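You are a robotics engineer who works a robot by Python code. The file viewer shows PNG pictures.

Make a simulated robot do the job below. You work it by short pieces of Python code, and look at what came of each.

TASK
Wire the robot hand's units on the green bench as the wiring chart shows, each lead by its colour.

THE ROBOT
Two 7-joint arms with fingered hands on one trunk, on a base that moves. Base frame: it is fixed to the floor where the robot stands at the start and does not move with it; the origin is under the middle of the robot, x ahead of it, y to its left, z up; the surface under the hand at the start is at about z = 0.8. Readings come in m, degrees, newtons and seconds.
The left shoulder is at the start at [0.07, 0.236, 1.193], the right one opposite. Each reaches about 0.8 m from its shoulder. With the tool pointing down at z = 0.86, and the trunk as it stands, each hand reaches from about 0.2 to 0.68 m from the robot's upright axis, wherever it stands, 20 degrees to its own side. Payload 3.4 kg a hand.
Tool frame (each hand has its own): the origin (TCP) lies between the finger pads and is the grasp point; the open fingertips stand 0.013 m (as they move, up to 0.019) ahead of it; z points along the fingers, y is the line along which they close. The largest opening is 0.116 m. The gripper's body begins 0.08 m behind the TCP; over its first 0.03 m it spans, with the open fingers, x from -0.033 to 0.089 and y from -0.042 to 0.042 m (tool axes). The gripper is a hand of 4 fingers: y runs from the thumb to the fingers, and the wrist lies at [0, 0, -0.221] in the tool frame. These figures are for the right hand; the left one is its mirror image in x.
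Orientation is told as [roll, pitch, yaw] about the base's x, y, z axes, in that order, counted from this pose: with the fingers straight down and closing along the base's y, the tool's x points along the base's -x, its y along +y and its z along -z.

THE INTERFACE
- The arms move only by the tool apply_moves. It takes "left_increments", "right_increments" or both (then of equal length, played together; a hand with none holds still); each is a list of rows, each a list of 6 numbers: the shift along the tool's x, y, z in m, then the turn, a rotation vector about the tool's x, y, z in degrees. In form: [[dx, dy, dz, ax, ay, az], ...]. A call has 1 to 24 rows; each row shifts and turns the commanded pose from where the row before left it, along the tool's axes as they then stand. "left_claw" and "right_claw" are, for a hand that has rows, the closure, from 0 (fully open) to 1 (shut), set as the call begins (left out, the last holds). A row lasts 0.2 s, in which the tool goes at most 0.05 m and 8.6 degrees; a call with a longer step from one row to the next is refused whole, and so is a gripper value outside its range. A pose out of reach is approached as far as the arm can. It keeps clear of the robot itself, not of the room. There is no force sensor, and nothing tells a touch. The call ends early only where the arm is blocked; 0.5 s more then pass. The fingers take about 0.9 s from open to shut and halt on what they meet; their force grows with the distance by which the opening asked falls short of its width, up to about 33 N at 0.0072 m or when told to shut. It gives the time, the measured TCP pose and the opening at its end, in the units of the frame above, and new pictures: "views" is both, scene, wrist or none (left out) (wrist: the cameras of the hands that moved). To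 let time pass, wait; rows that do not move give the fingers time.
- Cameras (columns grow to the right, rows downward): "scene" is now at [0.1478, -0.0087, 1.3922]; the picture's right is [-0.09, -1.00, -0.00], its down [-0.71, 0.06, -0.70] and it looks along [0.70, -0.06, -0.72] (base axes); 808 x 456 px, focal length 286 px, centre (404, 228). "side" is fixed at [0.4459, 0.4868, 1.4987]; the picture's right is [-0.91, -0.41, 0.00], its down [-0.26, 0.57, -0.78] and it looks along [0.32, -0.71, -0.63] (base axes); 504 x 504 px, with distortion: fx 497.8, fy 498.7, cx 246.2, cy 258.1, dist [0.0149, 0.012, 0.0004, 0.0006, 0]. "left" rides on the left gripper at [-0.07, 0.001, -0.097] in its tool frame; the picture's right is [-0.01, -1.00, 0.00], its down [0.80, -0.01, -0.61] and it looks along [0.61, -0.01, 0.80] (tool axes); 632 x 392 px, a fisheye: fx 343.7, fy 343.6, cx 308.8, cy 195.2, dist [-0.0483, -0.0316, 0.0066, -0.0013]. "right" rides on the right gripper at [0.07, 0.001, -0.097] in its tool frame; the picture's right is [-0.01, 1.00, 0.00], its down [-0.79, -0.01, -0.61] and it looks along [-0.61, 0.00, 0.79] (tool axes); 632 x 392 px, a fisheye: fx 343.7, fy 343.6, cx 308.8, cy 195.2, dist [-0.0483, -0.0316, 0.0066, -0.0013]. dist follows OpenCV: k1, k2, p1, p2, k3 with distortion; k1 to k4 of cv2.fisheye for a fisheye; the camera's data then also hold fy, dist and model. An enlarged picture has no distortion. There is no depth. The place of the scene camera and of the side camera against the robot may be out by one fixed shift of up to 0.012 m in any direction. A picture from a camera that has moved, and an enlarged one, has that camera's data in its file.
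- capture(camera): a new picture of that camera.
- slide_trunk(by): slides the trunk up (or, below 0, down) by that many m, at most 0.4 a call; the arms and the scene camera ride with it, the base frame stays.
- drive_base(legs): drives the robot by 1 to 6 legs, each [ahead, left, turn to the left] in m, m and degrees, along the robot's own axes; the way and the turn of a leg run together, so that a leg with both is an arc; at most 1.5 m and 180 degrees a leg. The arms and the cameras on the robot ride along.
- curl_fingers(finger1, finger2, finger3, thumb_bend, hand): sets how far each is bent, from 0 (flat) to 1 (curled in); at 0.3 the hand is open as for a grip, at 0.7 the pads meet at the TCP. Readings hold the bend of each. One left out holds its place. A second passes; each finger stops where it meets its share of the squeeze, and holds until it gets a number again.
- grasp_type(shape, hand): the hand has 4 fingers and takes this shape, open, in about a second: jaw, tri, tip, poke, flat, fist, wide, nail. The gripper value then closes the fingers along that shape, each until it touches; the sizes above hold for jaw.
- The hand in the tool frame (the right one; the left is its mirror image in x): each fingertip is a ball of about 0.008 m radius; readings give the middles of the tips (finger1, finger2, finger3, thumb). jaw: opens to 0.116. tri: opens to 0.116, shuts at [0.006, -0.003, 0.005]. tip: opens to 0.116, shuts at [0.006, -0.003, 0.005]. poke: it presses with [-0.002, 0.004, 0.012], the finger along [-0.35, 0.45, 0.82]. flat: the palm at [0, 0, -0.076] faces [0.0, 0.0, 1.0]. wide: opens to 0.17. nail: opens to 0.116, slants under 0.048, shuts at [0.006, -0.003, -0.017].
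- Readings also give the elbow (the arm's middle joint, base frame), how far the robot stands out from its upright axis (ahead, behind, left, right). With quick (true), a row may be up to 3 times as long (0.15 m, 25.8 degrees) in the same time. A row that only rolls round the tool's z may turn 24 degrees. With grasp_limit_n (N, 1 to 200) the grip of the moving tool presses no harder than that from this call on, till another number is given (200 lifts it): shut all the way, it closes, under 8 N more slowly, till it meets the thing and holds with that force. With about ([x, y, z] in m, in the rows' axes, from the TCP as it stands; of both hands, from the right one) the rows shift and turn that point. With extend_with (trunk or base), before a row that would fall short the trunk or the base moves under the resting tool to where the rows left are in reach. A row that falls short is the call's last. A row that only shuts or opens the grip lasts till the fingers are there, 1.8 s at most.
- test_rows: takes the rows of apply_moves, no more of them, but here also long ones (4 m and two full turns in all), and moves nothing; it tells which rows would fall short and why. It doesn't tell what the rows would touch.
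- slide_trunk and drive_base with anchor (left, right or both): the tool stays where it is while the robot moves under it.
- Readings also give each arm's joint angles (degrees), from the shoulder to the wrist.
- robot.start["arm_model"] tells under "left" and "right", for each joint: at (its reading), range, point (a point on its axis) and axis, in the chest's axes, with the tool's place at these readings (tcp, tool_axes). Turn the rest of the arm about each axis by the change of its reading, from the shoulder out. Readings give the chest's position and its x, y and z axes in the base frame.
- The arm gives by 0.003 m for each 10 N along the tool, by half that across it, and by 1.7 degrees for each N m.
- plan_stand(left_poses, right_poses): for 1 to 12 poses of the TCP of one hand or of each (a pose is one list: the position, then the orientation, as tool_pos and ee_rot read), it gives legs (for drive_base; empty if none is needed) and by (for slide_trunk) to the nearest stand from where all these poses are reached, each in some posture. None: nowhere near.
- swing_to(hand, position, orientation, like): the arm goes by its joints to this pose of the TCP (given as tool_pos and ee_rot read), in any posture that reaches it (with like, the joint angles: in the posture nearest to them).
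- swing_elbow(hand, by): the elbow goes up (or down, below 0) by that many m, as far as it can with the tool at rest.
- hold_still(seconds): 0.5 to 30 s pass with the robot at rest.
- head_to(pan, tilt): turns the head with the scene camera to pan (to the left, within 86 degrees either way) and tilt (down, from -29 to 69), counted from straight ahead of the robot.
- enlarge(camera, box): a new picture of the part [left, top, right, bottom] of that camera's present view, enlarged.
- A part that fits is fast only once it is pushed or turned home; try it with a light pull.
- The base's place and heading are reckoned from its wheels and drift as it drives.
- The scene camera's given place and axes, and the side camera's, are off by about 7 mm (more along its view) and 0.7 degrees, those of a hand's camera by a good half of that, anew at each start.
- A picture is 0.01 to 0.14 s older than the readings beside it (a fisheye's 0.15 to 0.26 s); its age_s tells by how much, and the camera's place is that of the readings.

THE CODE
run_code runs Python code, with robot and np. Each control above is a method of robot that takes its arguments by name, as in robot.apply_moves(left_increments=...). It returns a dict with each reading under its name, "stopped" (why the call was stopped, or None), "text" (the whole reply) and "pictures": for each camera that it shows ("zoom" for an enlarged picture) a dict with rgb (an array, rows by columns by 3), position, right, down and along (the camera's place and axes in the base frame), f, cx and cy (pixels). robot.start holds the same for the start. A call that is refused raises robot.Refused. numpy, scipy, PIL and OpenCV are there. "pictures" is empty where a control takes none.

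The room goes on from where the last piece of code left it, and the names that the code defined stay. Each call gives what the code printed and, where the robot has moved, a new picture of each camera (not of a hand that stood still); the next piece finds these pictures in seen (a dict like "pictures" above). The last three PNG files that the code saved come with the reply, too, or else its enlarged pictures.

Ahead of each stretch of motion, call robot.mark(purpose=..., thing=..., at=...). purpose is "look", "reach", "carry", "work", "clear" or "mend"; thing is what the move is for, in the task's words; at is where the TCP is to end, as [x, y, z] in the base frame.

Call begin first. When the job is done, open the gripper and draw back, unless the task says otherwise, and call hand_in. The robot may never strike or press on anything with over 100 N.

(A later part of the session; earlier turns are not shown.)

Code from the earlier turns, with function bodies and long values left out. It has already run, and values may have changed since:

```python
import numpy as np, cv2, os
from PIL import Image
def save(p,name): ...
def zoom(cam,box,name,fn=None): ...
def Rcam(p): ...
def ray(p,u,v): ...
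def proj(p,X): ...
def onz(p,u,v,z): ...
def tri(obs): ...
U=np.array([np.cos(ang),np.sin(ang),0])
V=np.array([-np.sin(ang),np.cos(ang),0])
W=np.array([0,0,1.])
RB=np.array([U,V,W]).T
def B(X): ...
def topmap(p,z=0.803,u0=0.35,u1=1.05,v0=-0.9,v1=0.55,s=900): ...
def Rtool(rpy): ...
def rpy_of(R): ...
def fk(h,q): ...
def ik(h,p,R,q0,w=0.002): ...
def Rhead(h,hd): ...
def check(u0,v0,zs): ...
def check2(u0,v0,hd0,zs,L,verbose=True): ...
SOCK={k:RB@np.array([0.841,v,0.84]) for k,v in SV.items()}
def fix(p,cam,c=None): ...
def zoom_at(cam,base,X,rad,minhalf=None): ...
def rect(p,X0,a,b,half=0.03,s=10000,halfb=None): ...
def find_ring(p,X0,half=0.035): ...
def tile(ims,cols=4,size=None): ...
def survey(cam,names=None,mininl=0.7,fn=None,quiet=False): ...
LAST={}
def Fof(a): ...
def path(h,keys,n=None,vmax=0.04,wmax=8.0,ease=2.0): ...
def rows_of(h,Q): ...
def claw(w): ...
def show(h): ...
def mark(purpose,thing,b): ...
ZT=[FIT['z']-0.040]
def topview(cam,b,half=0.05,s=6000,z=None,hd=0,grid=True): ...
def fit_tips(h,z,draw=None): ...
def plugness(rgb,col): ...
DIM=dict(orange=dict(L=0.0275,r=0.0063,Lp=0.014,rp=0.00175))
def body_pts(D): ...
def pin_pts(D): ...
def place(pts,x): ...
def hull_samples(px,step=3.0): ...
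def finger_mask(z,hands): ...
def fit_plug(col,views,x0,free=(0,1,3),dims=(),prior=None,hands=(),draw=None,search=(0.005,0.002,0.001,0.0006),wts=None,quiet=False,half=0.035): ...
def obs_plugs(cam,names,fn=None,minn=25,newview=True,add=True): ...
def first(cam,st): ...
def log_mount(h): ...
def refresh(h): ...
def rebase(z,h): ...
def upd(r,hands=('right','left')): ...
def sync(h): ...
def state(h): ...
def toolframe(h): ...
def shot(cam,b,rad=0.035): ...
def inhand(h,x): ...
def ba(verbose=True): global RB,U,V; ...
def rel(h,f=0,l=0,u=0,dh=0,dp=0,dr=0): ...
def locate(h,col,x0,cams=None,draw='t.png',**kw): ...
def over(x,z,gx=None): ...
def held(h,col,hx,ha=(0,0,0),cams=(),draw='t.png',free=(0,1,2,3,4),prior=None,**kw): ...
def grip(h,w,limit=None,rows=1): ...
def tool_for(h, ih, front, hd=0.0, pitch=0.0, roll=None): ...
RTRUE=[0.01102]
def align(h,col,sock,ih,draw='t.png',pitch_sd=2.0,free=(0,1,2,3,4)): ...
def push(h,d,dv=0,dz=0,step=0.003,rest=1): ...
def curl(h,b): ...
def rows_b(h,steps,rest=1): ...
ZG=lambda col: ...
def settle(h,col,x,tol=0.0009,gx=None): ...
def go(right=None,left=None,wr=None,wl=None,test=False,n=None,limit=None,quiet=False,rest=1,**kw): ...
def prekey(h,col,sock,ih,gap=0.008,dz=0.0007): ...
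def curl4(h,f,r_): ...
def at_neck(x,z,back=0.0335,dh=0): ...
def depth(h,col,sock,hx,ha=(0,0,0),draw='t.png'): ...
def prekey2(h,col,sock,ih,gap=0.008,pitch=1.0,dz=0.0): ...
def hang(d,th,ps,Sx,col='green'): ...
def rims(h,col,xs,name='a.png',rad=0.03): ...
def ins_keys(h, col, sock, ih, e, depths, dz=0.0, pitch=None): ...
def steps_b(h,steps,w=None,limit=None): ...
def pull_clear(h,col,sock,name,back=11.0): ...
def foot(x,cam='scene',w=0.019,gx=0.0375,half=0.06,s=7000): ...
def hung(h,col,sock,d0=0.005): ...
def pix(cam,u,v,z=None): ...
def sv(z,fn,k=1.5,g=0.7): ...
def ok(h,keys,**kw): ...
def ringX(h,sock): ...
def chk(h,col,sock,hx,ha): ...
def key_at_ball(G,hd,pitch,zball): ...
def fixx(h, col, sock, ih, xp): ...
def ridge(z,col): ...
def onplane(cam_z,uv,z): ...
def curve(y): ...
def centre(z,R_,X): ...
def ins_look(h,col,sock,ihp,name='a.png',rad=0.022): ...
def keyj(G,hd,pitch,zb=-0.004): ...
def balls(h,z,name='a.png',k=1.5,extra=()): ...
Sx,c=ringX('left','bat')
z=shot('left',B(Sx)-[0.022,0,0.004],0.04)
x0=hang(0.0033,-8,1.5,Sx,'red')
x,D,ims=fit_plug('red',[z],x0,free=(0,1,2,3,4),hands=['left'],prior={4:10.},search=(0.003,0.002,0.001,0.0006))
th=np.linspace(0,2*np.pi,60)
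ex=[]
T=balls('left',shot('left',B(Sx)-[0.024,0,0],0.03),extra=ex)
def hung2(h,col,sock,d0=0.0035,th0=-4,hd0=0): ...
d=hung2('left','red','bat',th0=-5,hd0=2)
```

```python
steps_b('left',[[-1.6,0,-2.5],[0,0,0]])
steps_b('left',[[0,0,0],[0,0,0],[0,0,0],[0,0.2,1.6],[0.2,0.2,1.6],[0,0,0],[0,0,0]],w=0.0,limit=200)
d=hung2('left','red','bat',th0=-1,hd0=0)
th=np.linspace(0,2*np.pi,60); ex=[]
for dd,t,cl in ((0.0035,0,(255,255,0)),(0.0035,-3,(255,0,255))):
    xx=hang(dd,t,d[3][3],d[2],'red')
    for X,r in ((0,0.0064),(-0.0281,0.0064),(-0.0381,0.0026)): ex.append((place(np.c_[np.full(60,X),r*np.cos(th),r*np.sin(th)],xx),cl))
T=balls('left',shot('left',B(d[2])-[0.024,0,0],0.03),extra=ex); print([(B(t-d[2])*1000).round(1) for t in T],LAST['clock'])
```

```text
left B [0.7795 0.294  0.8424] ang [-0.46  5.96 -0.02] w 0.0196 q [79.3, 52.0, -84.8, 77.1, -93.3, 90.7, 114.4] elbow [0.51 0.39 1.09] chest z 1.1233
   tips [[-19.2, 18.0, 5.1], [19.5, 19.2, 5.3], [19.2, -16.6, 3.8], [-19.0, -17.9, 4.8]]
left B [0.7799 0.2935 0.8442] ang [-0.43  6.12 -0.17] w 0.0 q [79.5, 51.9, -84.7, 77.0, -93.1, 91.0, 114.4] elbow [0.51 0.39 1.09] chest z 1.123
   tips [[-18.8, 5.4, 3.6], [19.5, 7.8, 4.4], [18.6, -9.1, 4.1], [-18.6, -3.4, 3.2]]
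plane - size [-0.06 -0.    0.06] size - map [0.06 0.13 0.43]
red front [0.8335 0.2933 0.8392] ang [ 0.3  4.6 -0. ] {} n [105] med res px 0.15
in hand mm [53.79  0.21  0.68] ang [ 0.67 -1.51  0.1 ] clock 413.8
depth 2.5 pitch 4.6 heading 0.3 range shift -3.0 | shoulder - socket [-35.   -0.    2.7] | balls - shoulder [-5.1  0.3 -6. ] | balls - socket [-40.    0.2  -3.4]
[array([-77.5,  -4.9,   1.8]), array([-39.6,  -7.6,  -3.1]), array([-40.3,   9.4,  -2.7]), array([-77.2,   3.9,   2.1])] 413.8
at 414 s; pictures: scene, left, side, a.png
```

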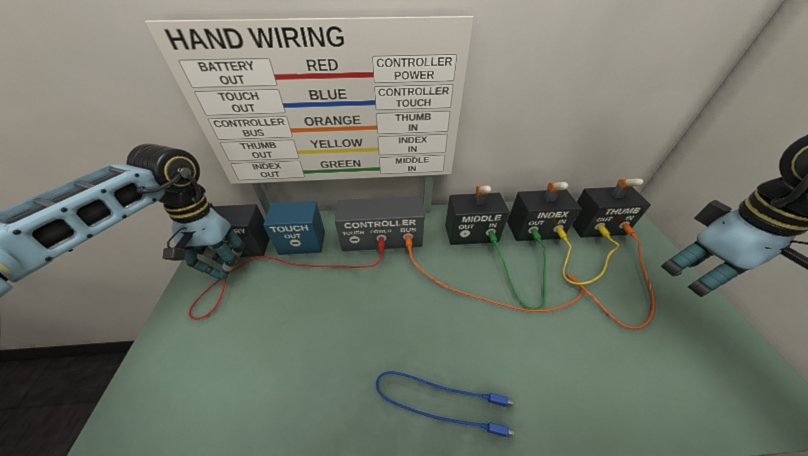

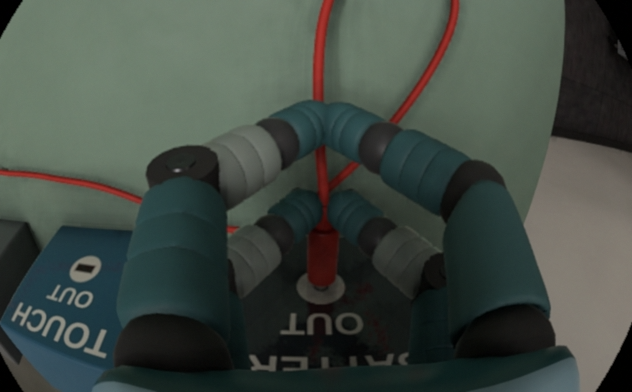

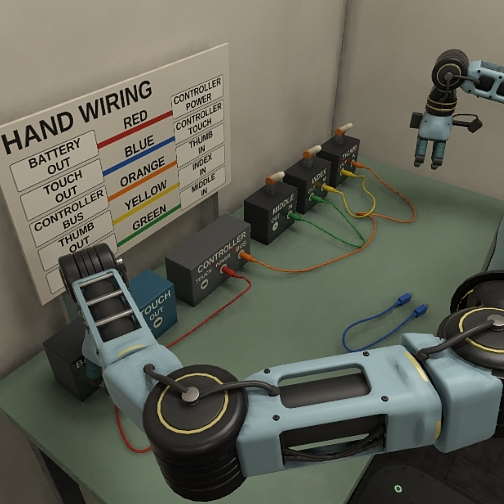

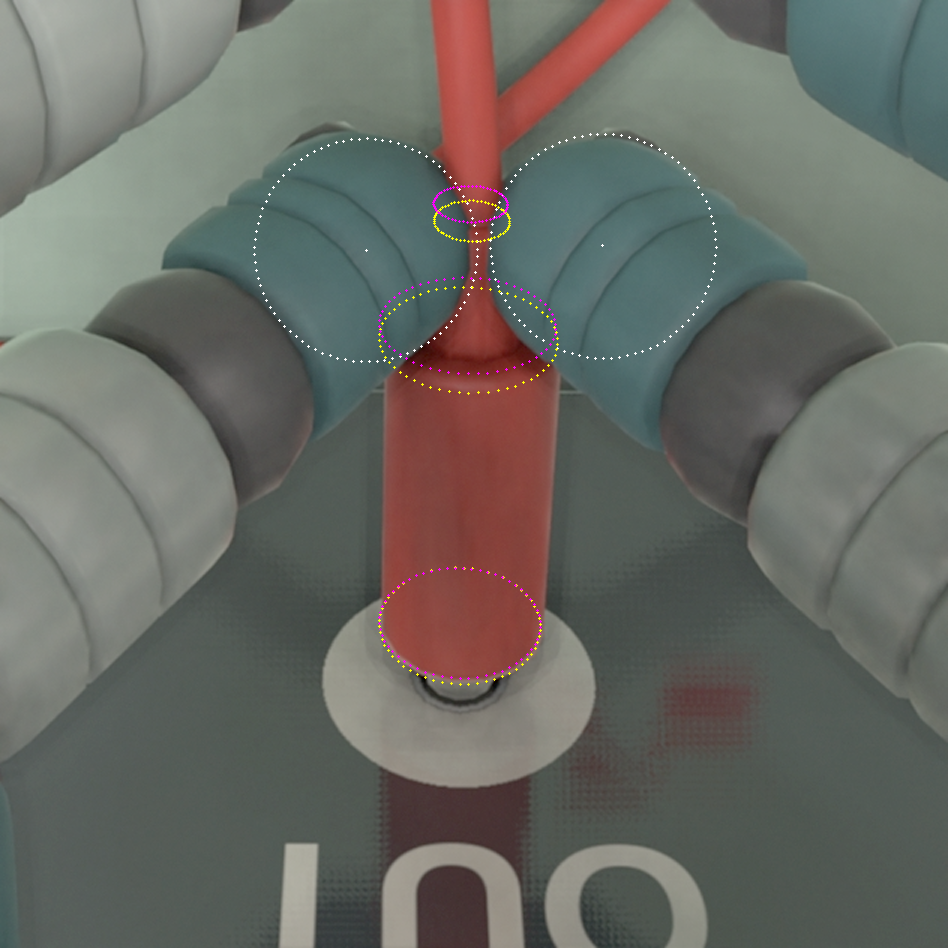

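```python
mark('work','red plug into BATTERY OUT',B(state('left')[0])+[0.008,0,0.001])
steps_b('left',[[1.2,0,0.6],[1.5,0,0.2],[1.5,0,0],[1.5,0,0],[1.5,0,0],[1.5,0,0],[0,0,0],[0,0,0]])
x,ih=chk('left','red','bat',np.array([0.0515,0.0003,0.0003]),(0,-6,0))
```

```text
left B [0.7852 0.2945 0.845 ] ang [-0.43  6.22 -0.  ] w 0.0 q [79.7, 50.2, -84.6, 74.1, -93.1, 91.4, 113.2] elbow [0.52 0.39 1.09] chest z 1.1244
   tips [[-18.8, 5.4, 3.6], [19.5, 7.8, 4.4], [18.6, -9.1, 4.1], [-18.6, -3.4, 3.2]]
red front [0.8388 0.2941 0.8384] ang [ 0.   7.5 -0. ] {} n [105] med res px 0.22
in hand mm [54.04  0.05 -0.7 ] ang [ 0.45  1.24 -0.05] clock 415.5
depth 8.5 balls - socket [-34.2   1.2  -1.8] ring-map [-0.4  0.8  0. ]
at 416 s; pictures: scene, left, side, a.png
```

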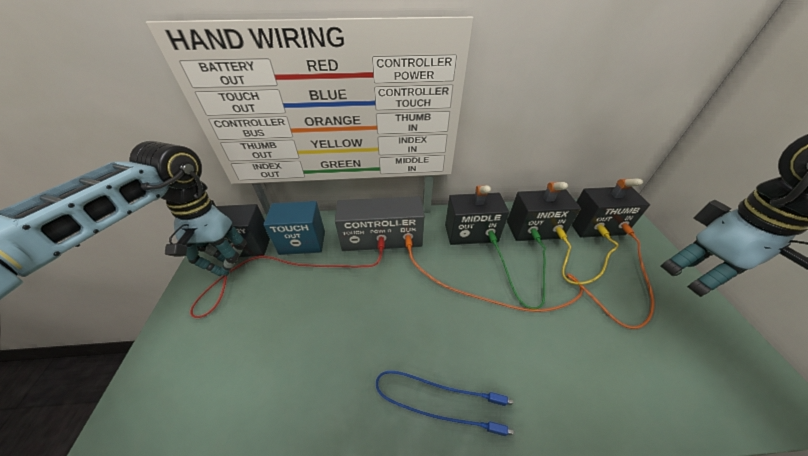

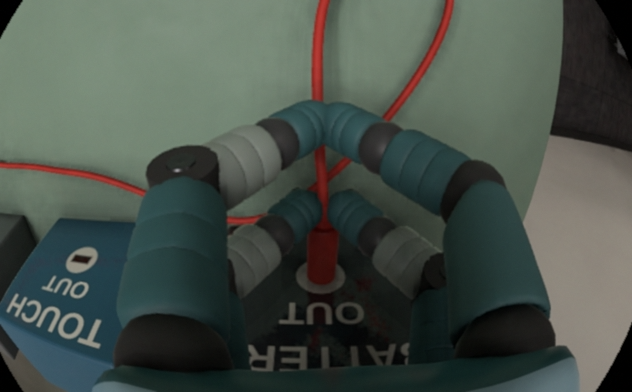

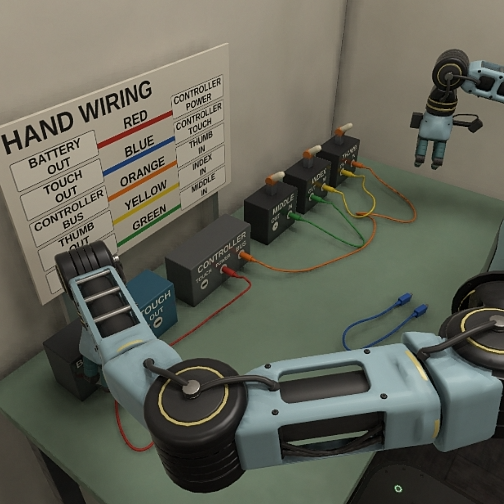

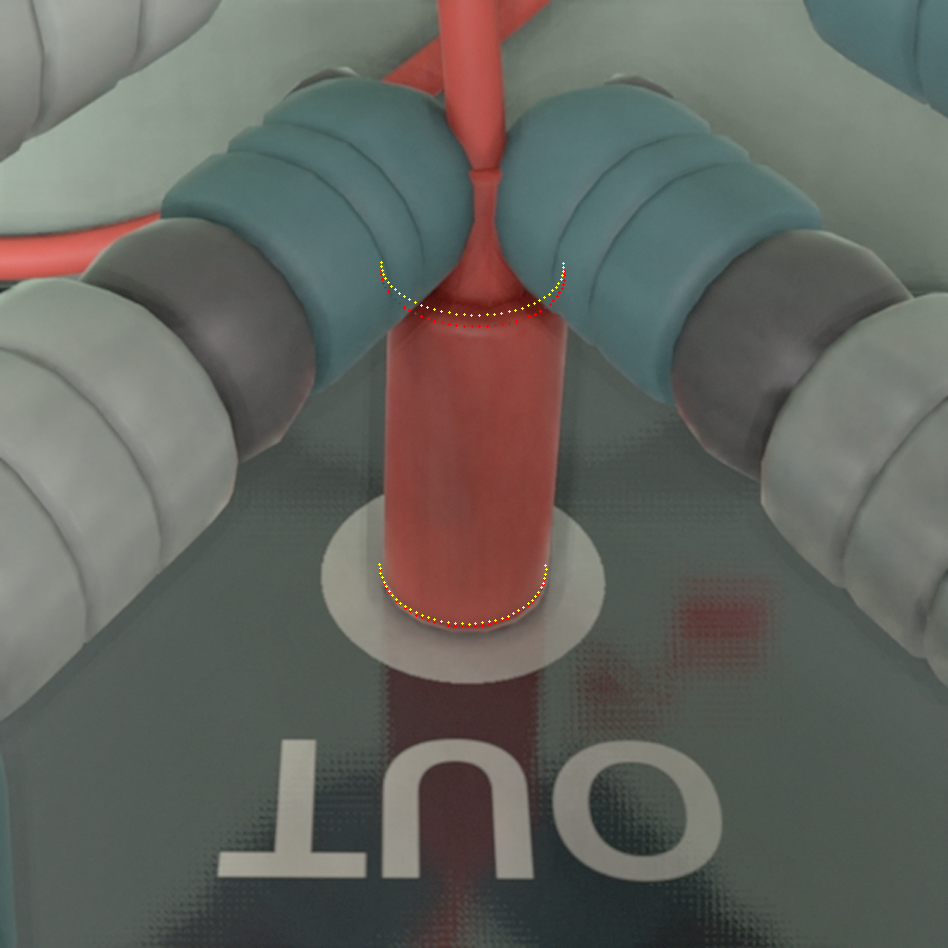

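```python
steps_b('left',[[1.1,-0.2,0],[1.1,-0.2,0],[0,0,0],[0,0,0]])
x,ih=chk('left','red','bat',ih[0],(0,-5,0))
b=B(state('left')[0]); mark('work','red plug (light pull)',b+[-0.005,0,0])
steps_b('left',[[-2.2,0,-0.1],[-2.2,0,-0.1],[-2.0,0,0],[-1.6,0,0],[0,0,0]],limit=5)
mark('clear','red plug',B(state('left')[0])+[-0.012,0,0.024])
steps_b('left',[[0,0,0],[-0.5,0,0],[-3,0,6],[-4,0,12],[-2,0,6],[0,0,0],[0,0,0]],w=0.024)
xx=np.r_[B(SOCK['bat']),0,-1,0]; ihh=inhand('left',xx); depth('left','red','bat',ihh[0],ihh[1])
```

```text
left B [0.7857 0.2931 0.8464] ang [-0.44  6.29 -0.05] w 0.0 q [79.8, 49.6, -84.7, 73.4, -93.1, 91.6, 113.0] elbow [0.52 0.39 1.09] chest z 1.1242
   tips [[-18.8, 5.4, 3.6], [19.5, 7.8, 4.4], [18.6, -9.1, 4.1], [-18.6, -3.4, 3.2]]
red front [0.8384 0.2934 0.8403] ang [ 0.6  4.4 -0. ] {} n [102] med res px 0.21
in hand mm [53.12  0.64 -0.31] ang [ 1.04 -1.91 -0.11] clock 416.5
depth 9.1 balls - socket [-33.8   0.5  -1.1] ring-map [-0.4  0.2  0.7]
left B [0.7841 0.2918 0.8459] ang [-0.46  5.86 -0.03] w 0.0 q [79.7, 51.3, -84.4, 76.1, -93.3, 91.1, 114.1] elbow [0.51 0.39 1.09] chest z 1.1239
   tips [[-18.4, 6.0, 5.0], [19.5, 7.8, 4.4], [18.4, -9.9, 4.9], [-19.3, -5.0, 4.0]]
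left B [0.7727 0.294  0.8699] ang [-0.45  5.96 -0.01] w 0.0228 q [81.4, 53.9, -83.4, 80.3, -92.4, 94.0, 115.7] elbow [0.51 0.4  1.1 ] chest z 1.1239
   tips [[-19.5, 20.4, 5.6], [18.8, 19.9, 4.9], [18.2, -20.1, 6.1], [-19.3, -19.9, 5.1]]
red front [0.8374 0.2935 0.8418] ang [ 0.   0.4 -0. ] {} n [158] med res px 0.18
in hand mm [ 67.19   0.05 -21.26] ang [ 0.47 -5.56 -0.04] clock 420.3
ring r 11.16 inl 0.78; front - face (mm): [array([0.1 , 0.13, 0.  ]), array([0.09, 0.13, 0.  ])] raw [-0.93  0.08  1.14]
at 420 s; pictures: scene, left, side, a.png, t.png
```

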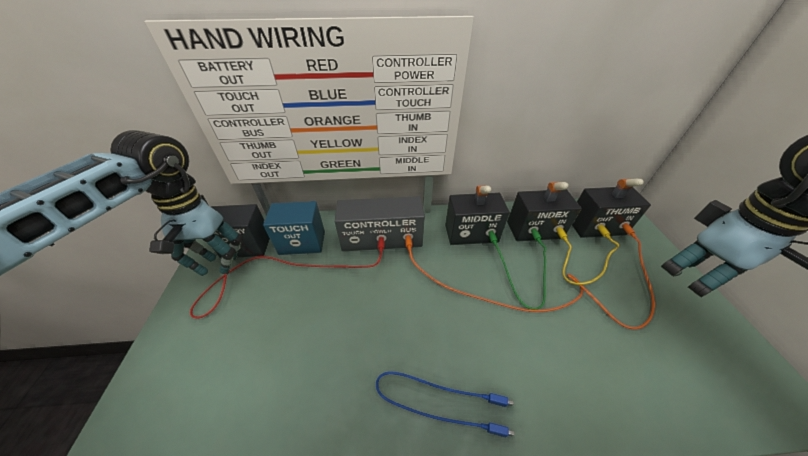

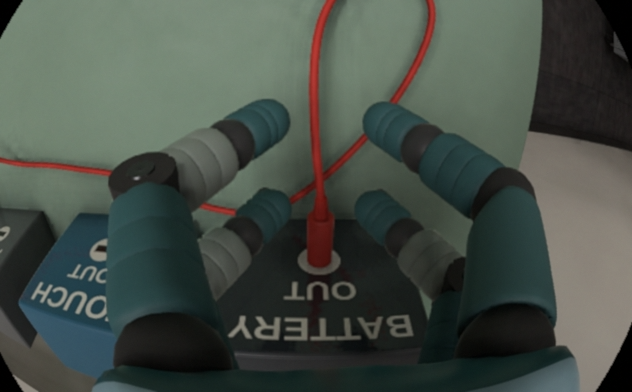

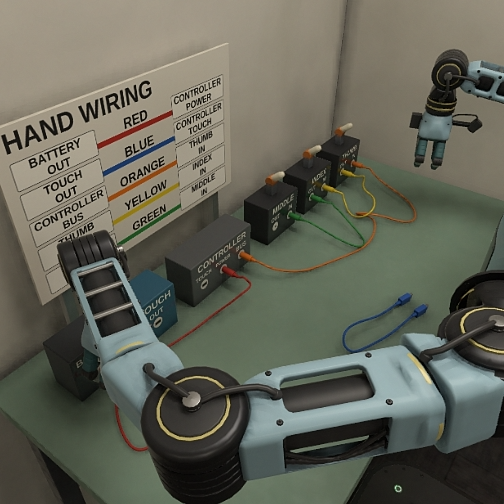

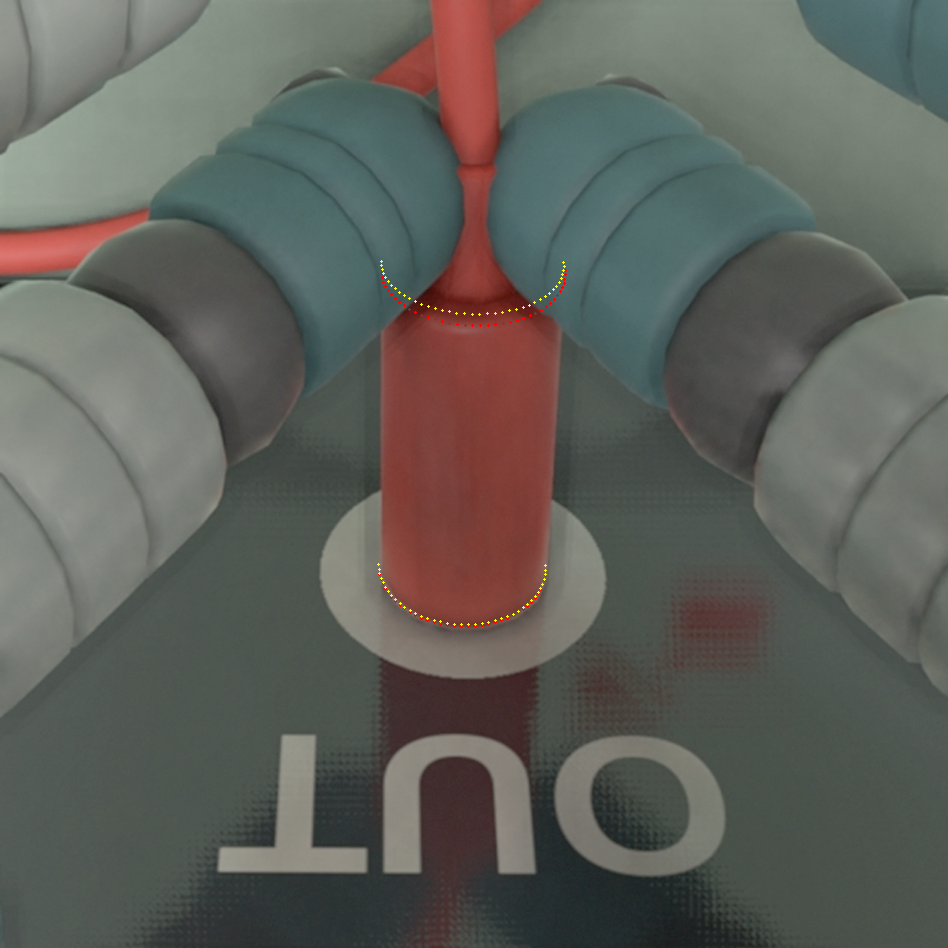

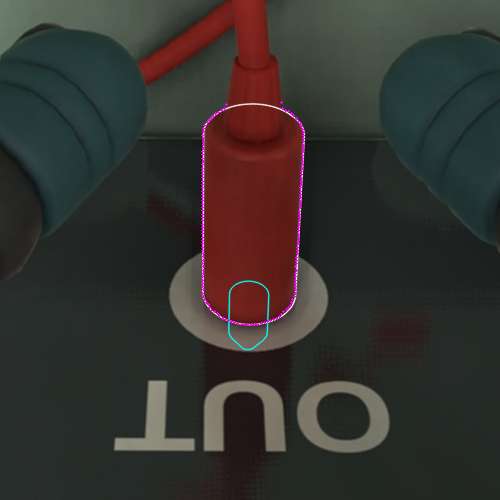

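```python
zs=[shot(c,[0.492,-0.195,0.81],0.05) for c in ('scene','side')]
for z,n in zip(zs,('a.png','b.png')): sv(z,n,1.8,0.7)
ims=[]
for s in ('touch','ctouch'):
    for c in ('scene','side'):
        z=shot(c,B(SOCK[s]),0.016)
        if z is None: continue
        im=rect(z,SOCK[s],-V,-W,0.016,12000); ims.append(im)
Image.fromarray(np.hstack(ims)).save('c.png')
```

```text
at 420 s; pictures: a.png, b.png, c.png
```

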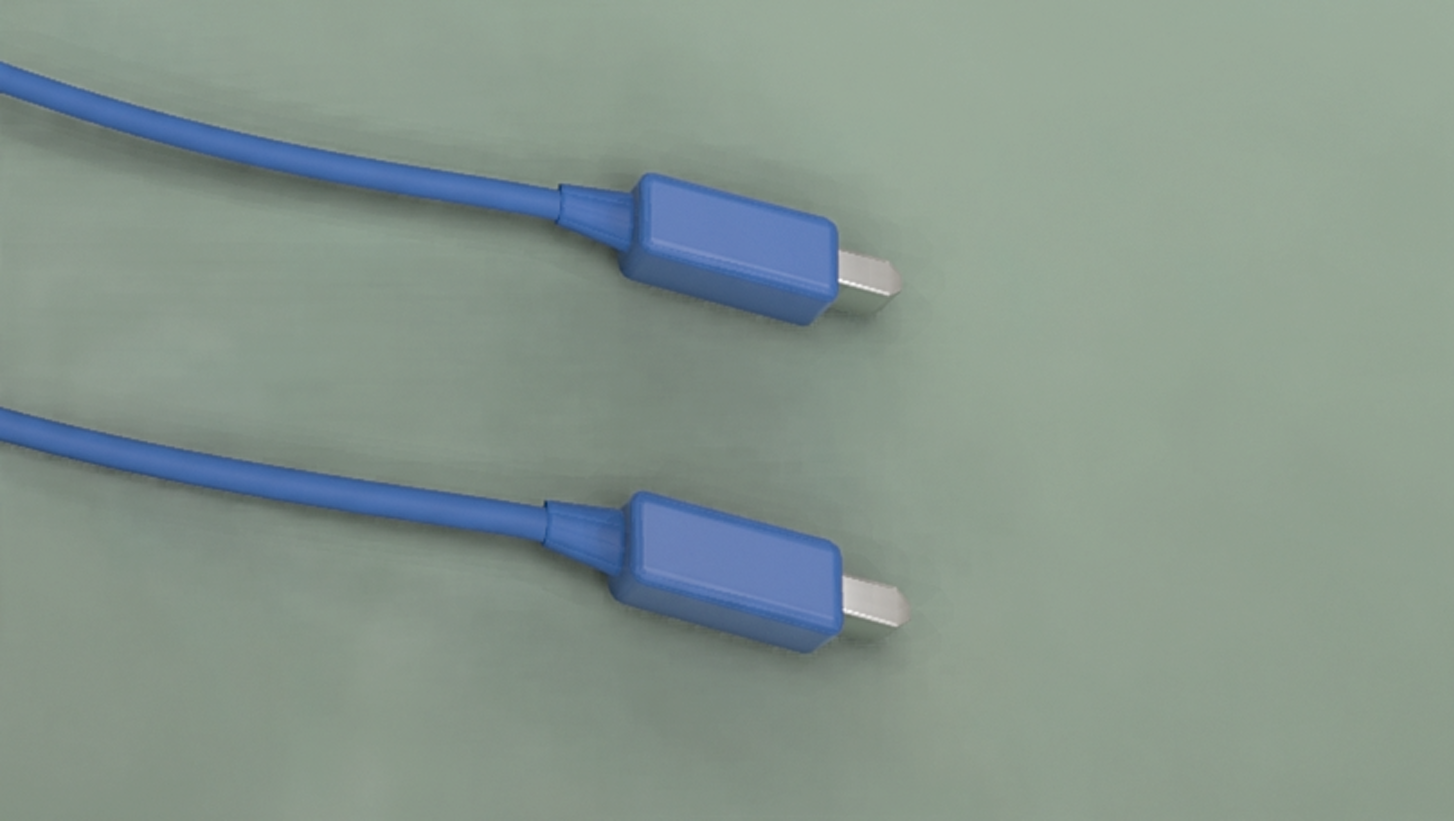

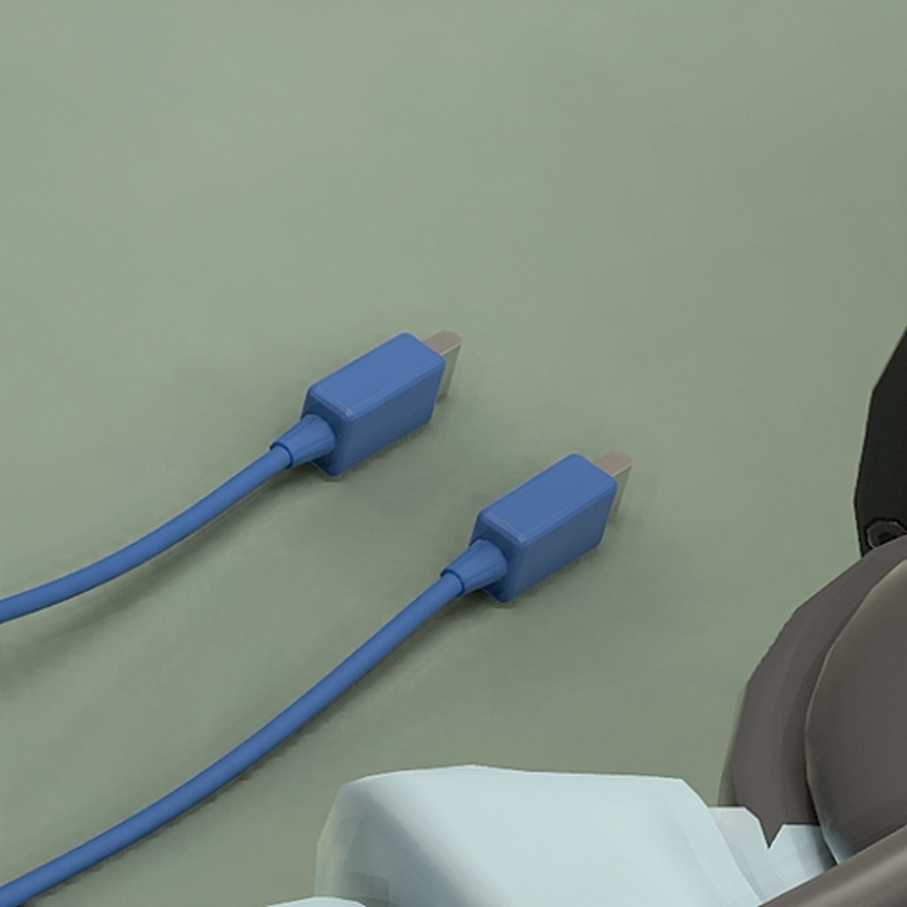

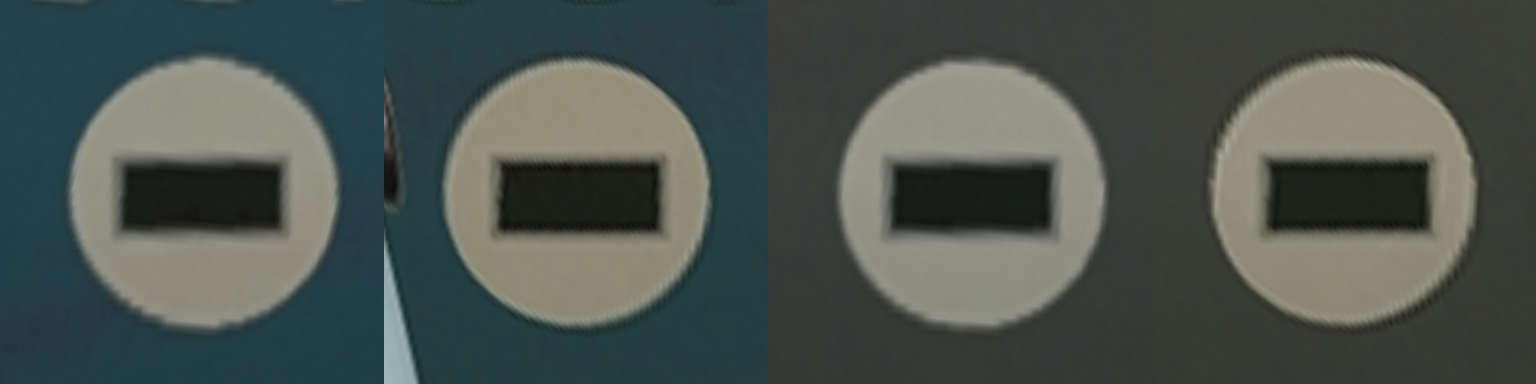

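```python
DIM['blue']=dict(L=0.026,w=0.009,h=0.0055,b=0.0013,Lp=0.010,wp=0.006,hp=0.00225)
res=[]; IM=[]
for x0 in ([0.508,-0.220,ZT[0]+0.009,-103,0,90],[0.471,-0.208,ZT[0]+0.009,-103,0,90]):
    x,D,ims=fit_plug('blue',zs,np.array(x0,float),free=(0,1,3),search=(0.008,0.005,0.003,0.002))
    x,D,ims=fit_plug('blue',zs,x,free=(0,1,2,3),dims=('L','w','h'),search=(0.003,0.002,0.001,0.0006)); res.append((x,D)); IM+=ims
Image.fromarray(tile(IM,2)).save('a.png')
```

```text
blue front [ 0.5081 -0.2125  0.8097] ang [-108.6    0.    90. ] {} n [105, 81] med res px 1.62
blue front [ 0.5075 -0.2136  0.81  ] ang [-108.2    0.    90. ] {'L': np.float64(27.52), 'w': np.float64(8.4), 'h': np.float64(5.27)} n [106, 80] med res px 0.28
blue front [ 0.4704 -0.2003  0.8097] ang [-107.9    0.    90. ] {} n [111, 83] med res px 1.62
blue front [ 0.4699 -0.2013  0.8103] ang [-107.5    0.    90. ] {'L': np.float64(27.46), 'w': np.float64(8.31), 'h': np.float64(5.32)} n [112, 81] med res px 0.28
at 420 s; pictures: a.png
```

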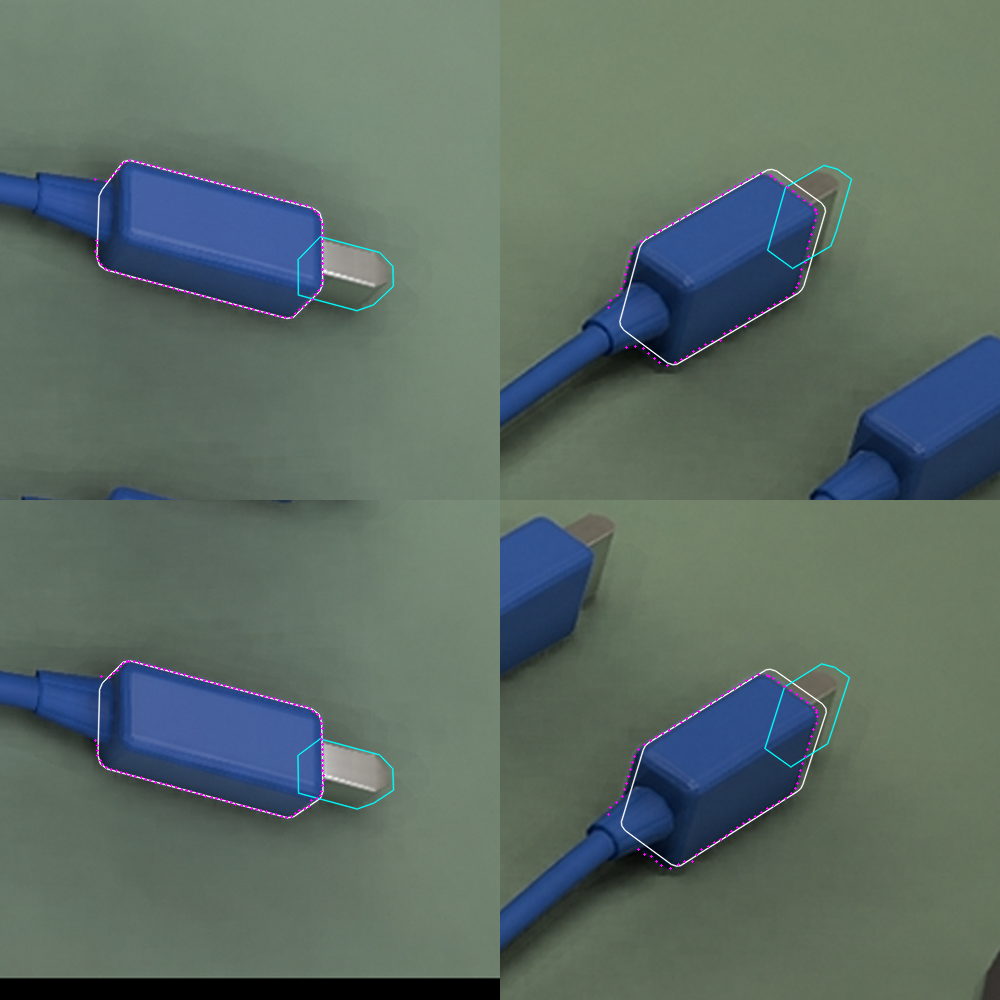

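```python
DIM['blue'].update(L=0.0272,w=0.0084,h=0.0053)
xb1,xb2=res[0][0],res[1][0]; xm=(xb1+xb2)/2
kh=over(xm,0.845,gx=0.0325); kd=over(xm,0.8237,gx=0.0325); print(np.round(kh,4))
W2=[[0.73,0.22,0.895,-18,3,0],[0.60,-0.02,0.90,-68,0,0],[0.515,-0.15,0.875,-102,0,0],kh+[0,0]]
if ok('left',W2+[kd+[0,0]]):
    mark('reach','blue plugs (tip them flat)',kd)
    go(left=W2,wl=0.0,limit=200,rest=2)
    z=shot('left',xm[:3]+[0.003,0.012,0],0.045); sv(z,'a.png',1.5,0.6); IM=[]; out=[]
    for x0 in (xb1,xb2):
        x0=x0.copy(); x0[2]=ZT[0]+0.0084
        x,D,ims=fit_plug('blue',[z],x0,free=(0,1,3),hands=['left'],search=(0.005,0.003,0.002,0.001,0.0006)); IM+=ims; out.append(x); print((inhand('left',x)[0]*1000).round(1))
    Image.fromarray(tile(IM,2)).save('t.png')
```

```text
[   0.4987   -0.1765    0.845  -107.8743]
left B [ 0.4985 -0.1778  0.846 ] ang [-107.76   -0.02   -0.15] w 0.0 q [80.8, -11.4, -94.3, 100.6, -99.4, 89.2, 94.4] elbow [0.59 0.12 1.08] chest z 1.1213
   tips [[-19.5, 7.4, 4.3], [18.9, 4.5, 3.1], [19.0, -4.9, 3.8], [-18.9, -1.7, 2.5]]
blue front [ 0.5072 -0.2117  0.8091] ang [-108.    0.   90.] {} n [24] med res px 0.27
[ 29.5  18.7 -36.9]
blue front [ 0.4699 -0.1995  0.8091] ang [-107.4    0.    90. ] {} n [31] med res px 0.21
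[ 29.3 -20.6 -37. ]
at 424 s; pictures: scene, left, side, a.png, t.png
```

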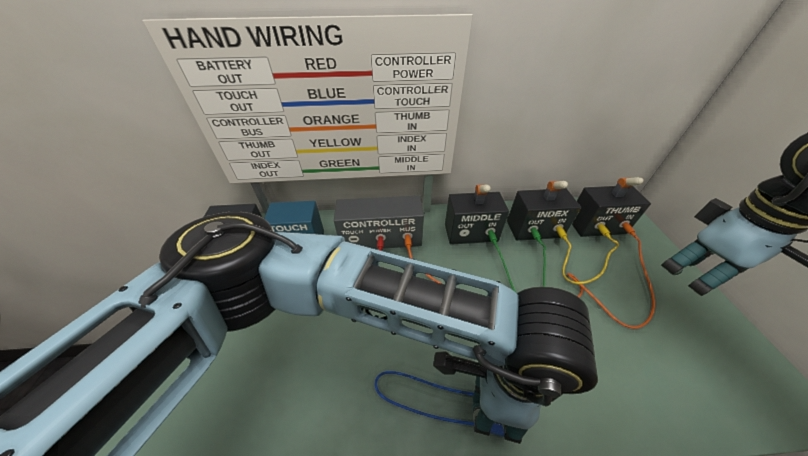

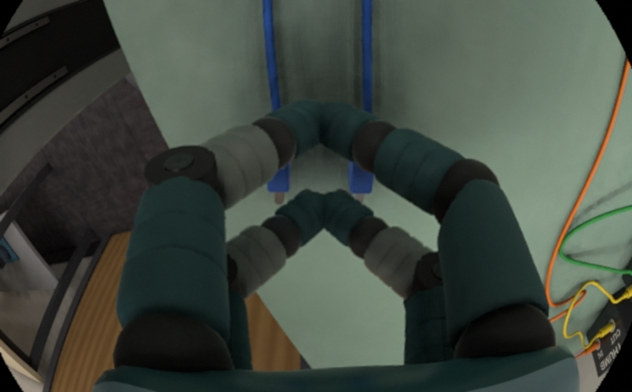

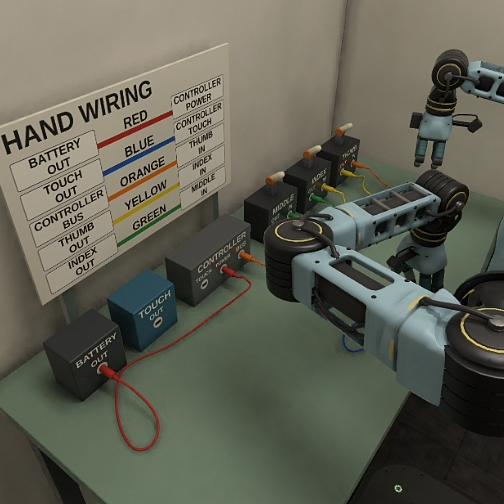

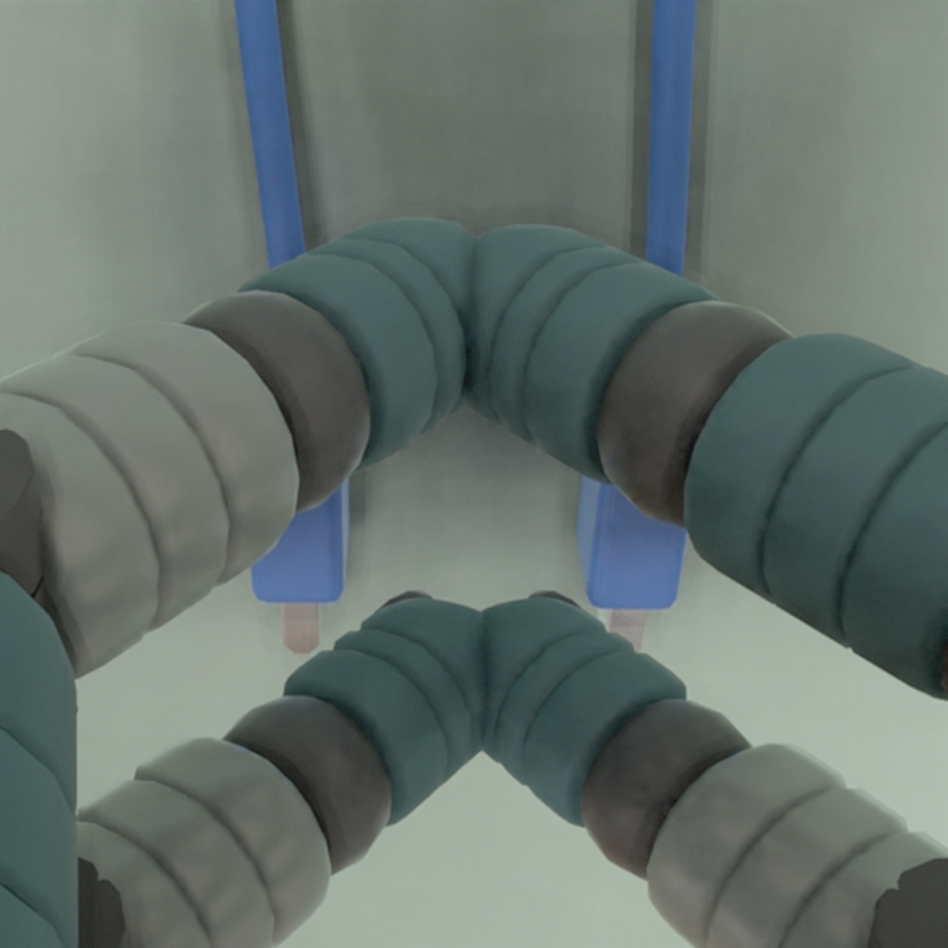

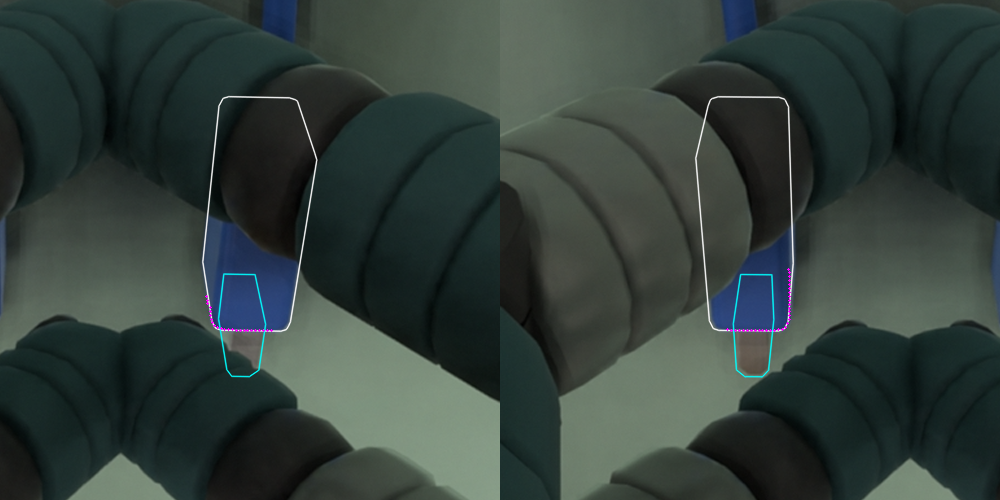

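```python
xm=(out[0]+out[1])/2; kd=over(xm,0.8232,gx=0.0325)
go(left=[kd+[0,0]],vmax=0.008,rest=1)
mark('work','blue plugs (tip them flat)',kd)
steps_b('left',[[0,0,1.6],[0,0,2.4],[0,0,0.8],[0,0,0],[0,0,0]],w=0.034)
z=shot('left',xm[:3]+[0.003,0.012,0],0.06); sv(z,'a.png',1.5,0.6)
```

```text
left B [ 0.5006 -0.1752  0.8223] ang [-107.74   -0.14   -0.04] w 0.0 q [79.1, -10.6, -97.3, 100.3, -101.6, 86.6, 94.1] elbow [0.58 0.12 1.07] chest z 1.1213
   tips [[-19.5, 7.4, 4.3], [18.9, 4.5, 3.1], [19.0, -4.9, 3.8], [-18.9, -1.7, 2.5]]
left B [ 0.4998 -0.1755  0.8283] ang [-107.77   -0.07   -0.09] w 0.0336 q [79.5, -10.7, -96.7, 100.5, -101.2, 87.1, 94.2] elbow [0.58 0.12 1.07] chest z 1.1212
   tips [[-18.6, 24.2, 5.0], [19.1, 25.4, 4.8], [19.1, -25.5, 4.9], [-19.1, -24.9, 4.5]]
at 427 s; pictures: scene, left, side, a.png
```

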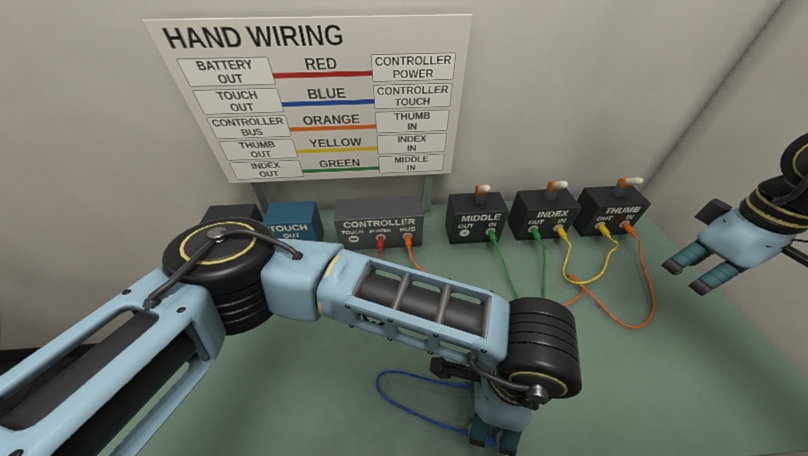

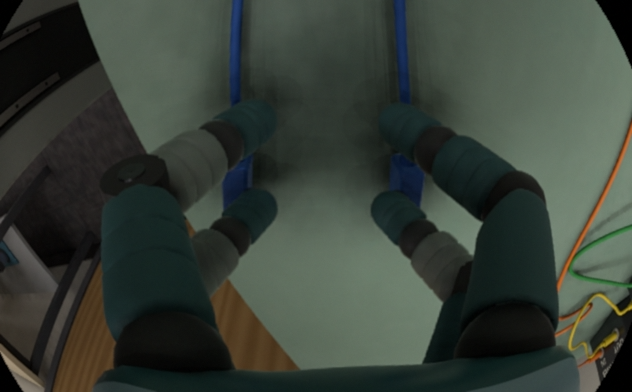

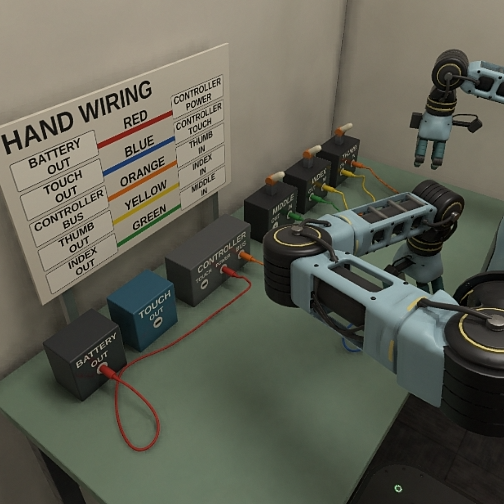

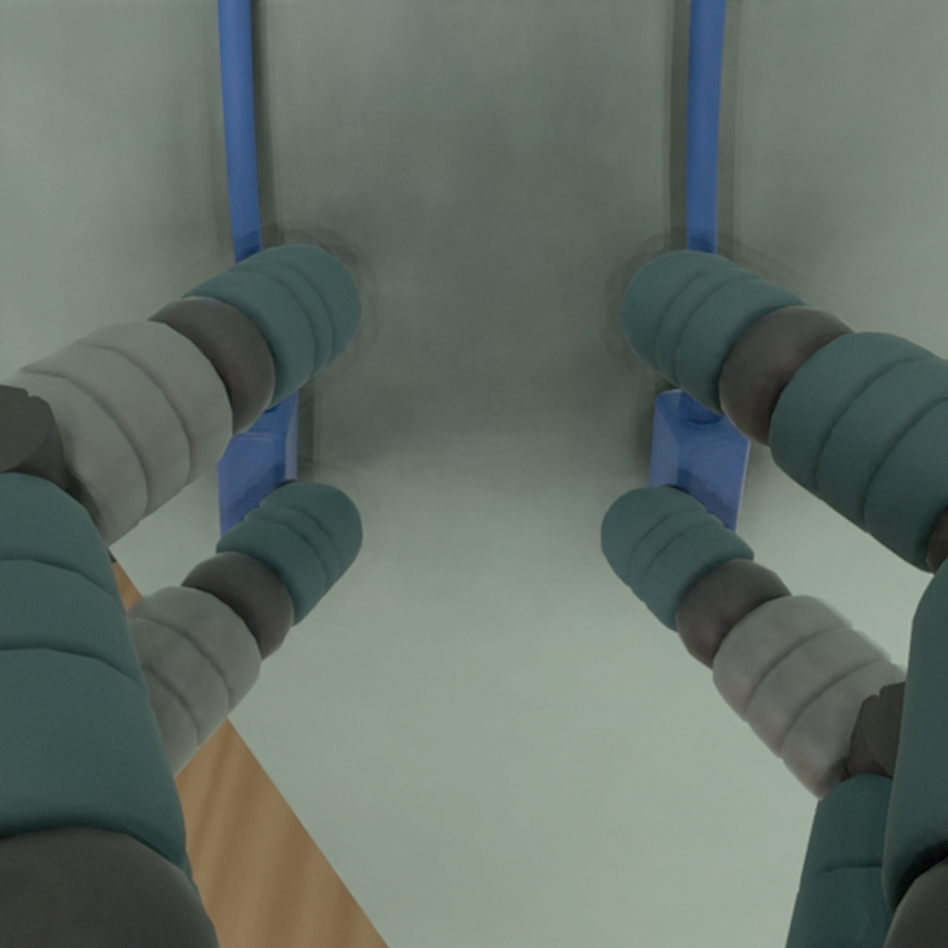

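```python
xb1=out[0].copy(); xb1[:2]+=B(Fof([xb1[3],0,0])[:,1])[:2]*0.0137; xb1[2]=ZT[0]+0.0053; xb1[5]=0
kh=over(xb1,0.831,gx=0.0365); mark('reach','blue plug',over(xb1,0.813,gx=0.0365))
go(left=[kh+[0,0]],wl=0.028,vmax=0.015,rest=2)
z=shot('left',xb1[:3]+[0.003,0.01,0],0.035); sv(z,'a.png',1.5,0.6)
x,D,ims=fit_plug('blue',[z],xb1,free=(0,1,3),hands=['left'],search=(0.006,0.003,0.002,0.001,0.0006))
x2,D2,ims2=fit_plug('blue',[z],x,free=(0,1,3),dims=('L','w'),hands=['left'],search=(0.002,0.001,0.0006))
Image.fromarray(tile(ims+ims2,2)).save('t.png'); print((inhand('left',x)[0]*1000).round(1))
```

```text
left B [ 0.5314 -0.1808  0.8302] ang [-107.72    0.01    0.39] w 0.0277 q [80.3, -10.4, -95.8, 95.4, -100.4, 86.9, 88.7] elbow [0.59 0.12 1.08] chest z 1.1213
   tips [[-18.6, 22.7, 4.2], [19.4, 22.5, 5.0], [18.7, -22.4, 4.3], [-19.1, -22.6, 5.0]]
blue front [ 0.5214 -0.2208  0.806 ] ang [-102.4    0.     0. ] {} n [83] med res px 0.37
blue front [ 0.6876 -0.2585  0.806 ] ang [-102.8    0.     0. ] {'L': np.float64(26.72), 'w': np.float64(-162.14)} n [0] med res px nan
[ 41.2   2.5 -24.2]
at 430 s; pictures: scene, left, side, a.png, t.png
```

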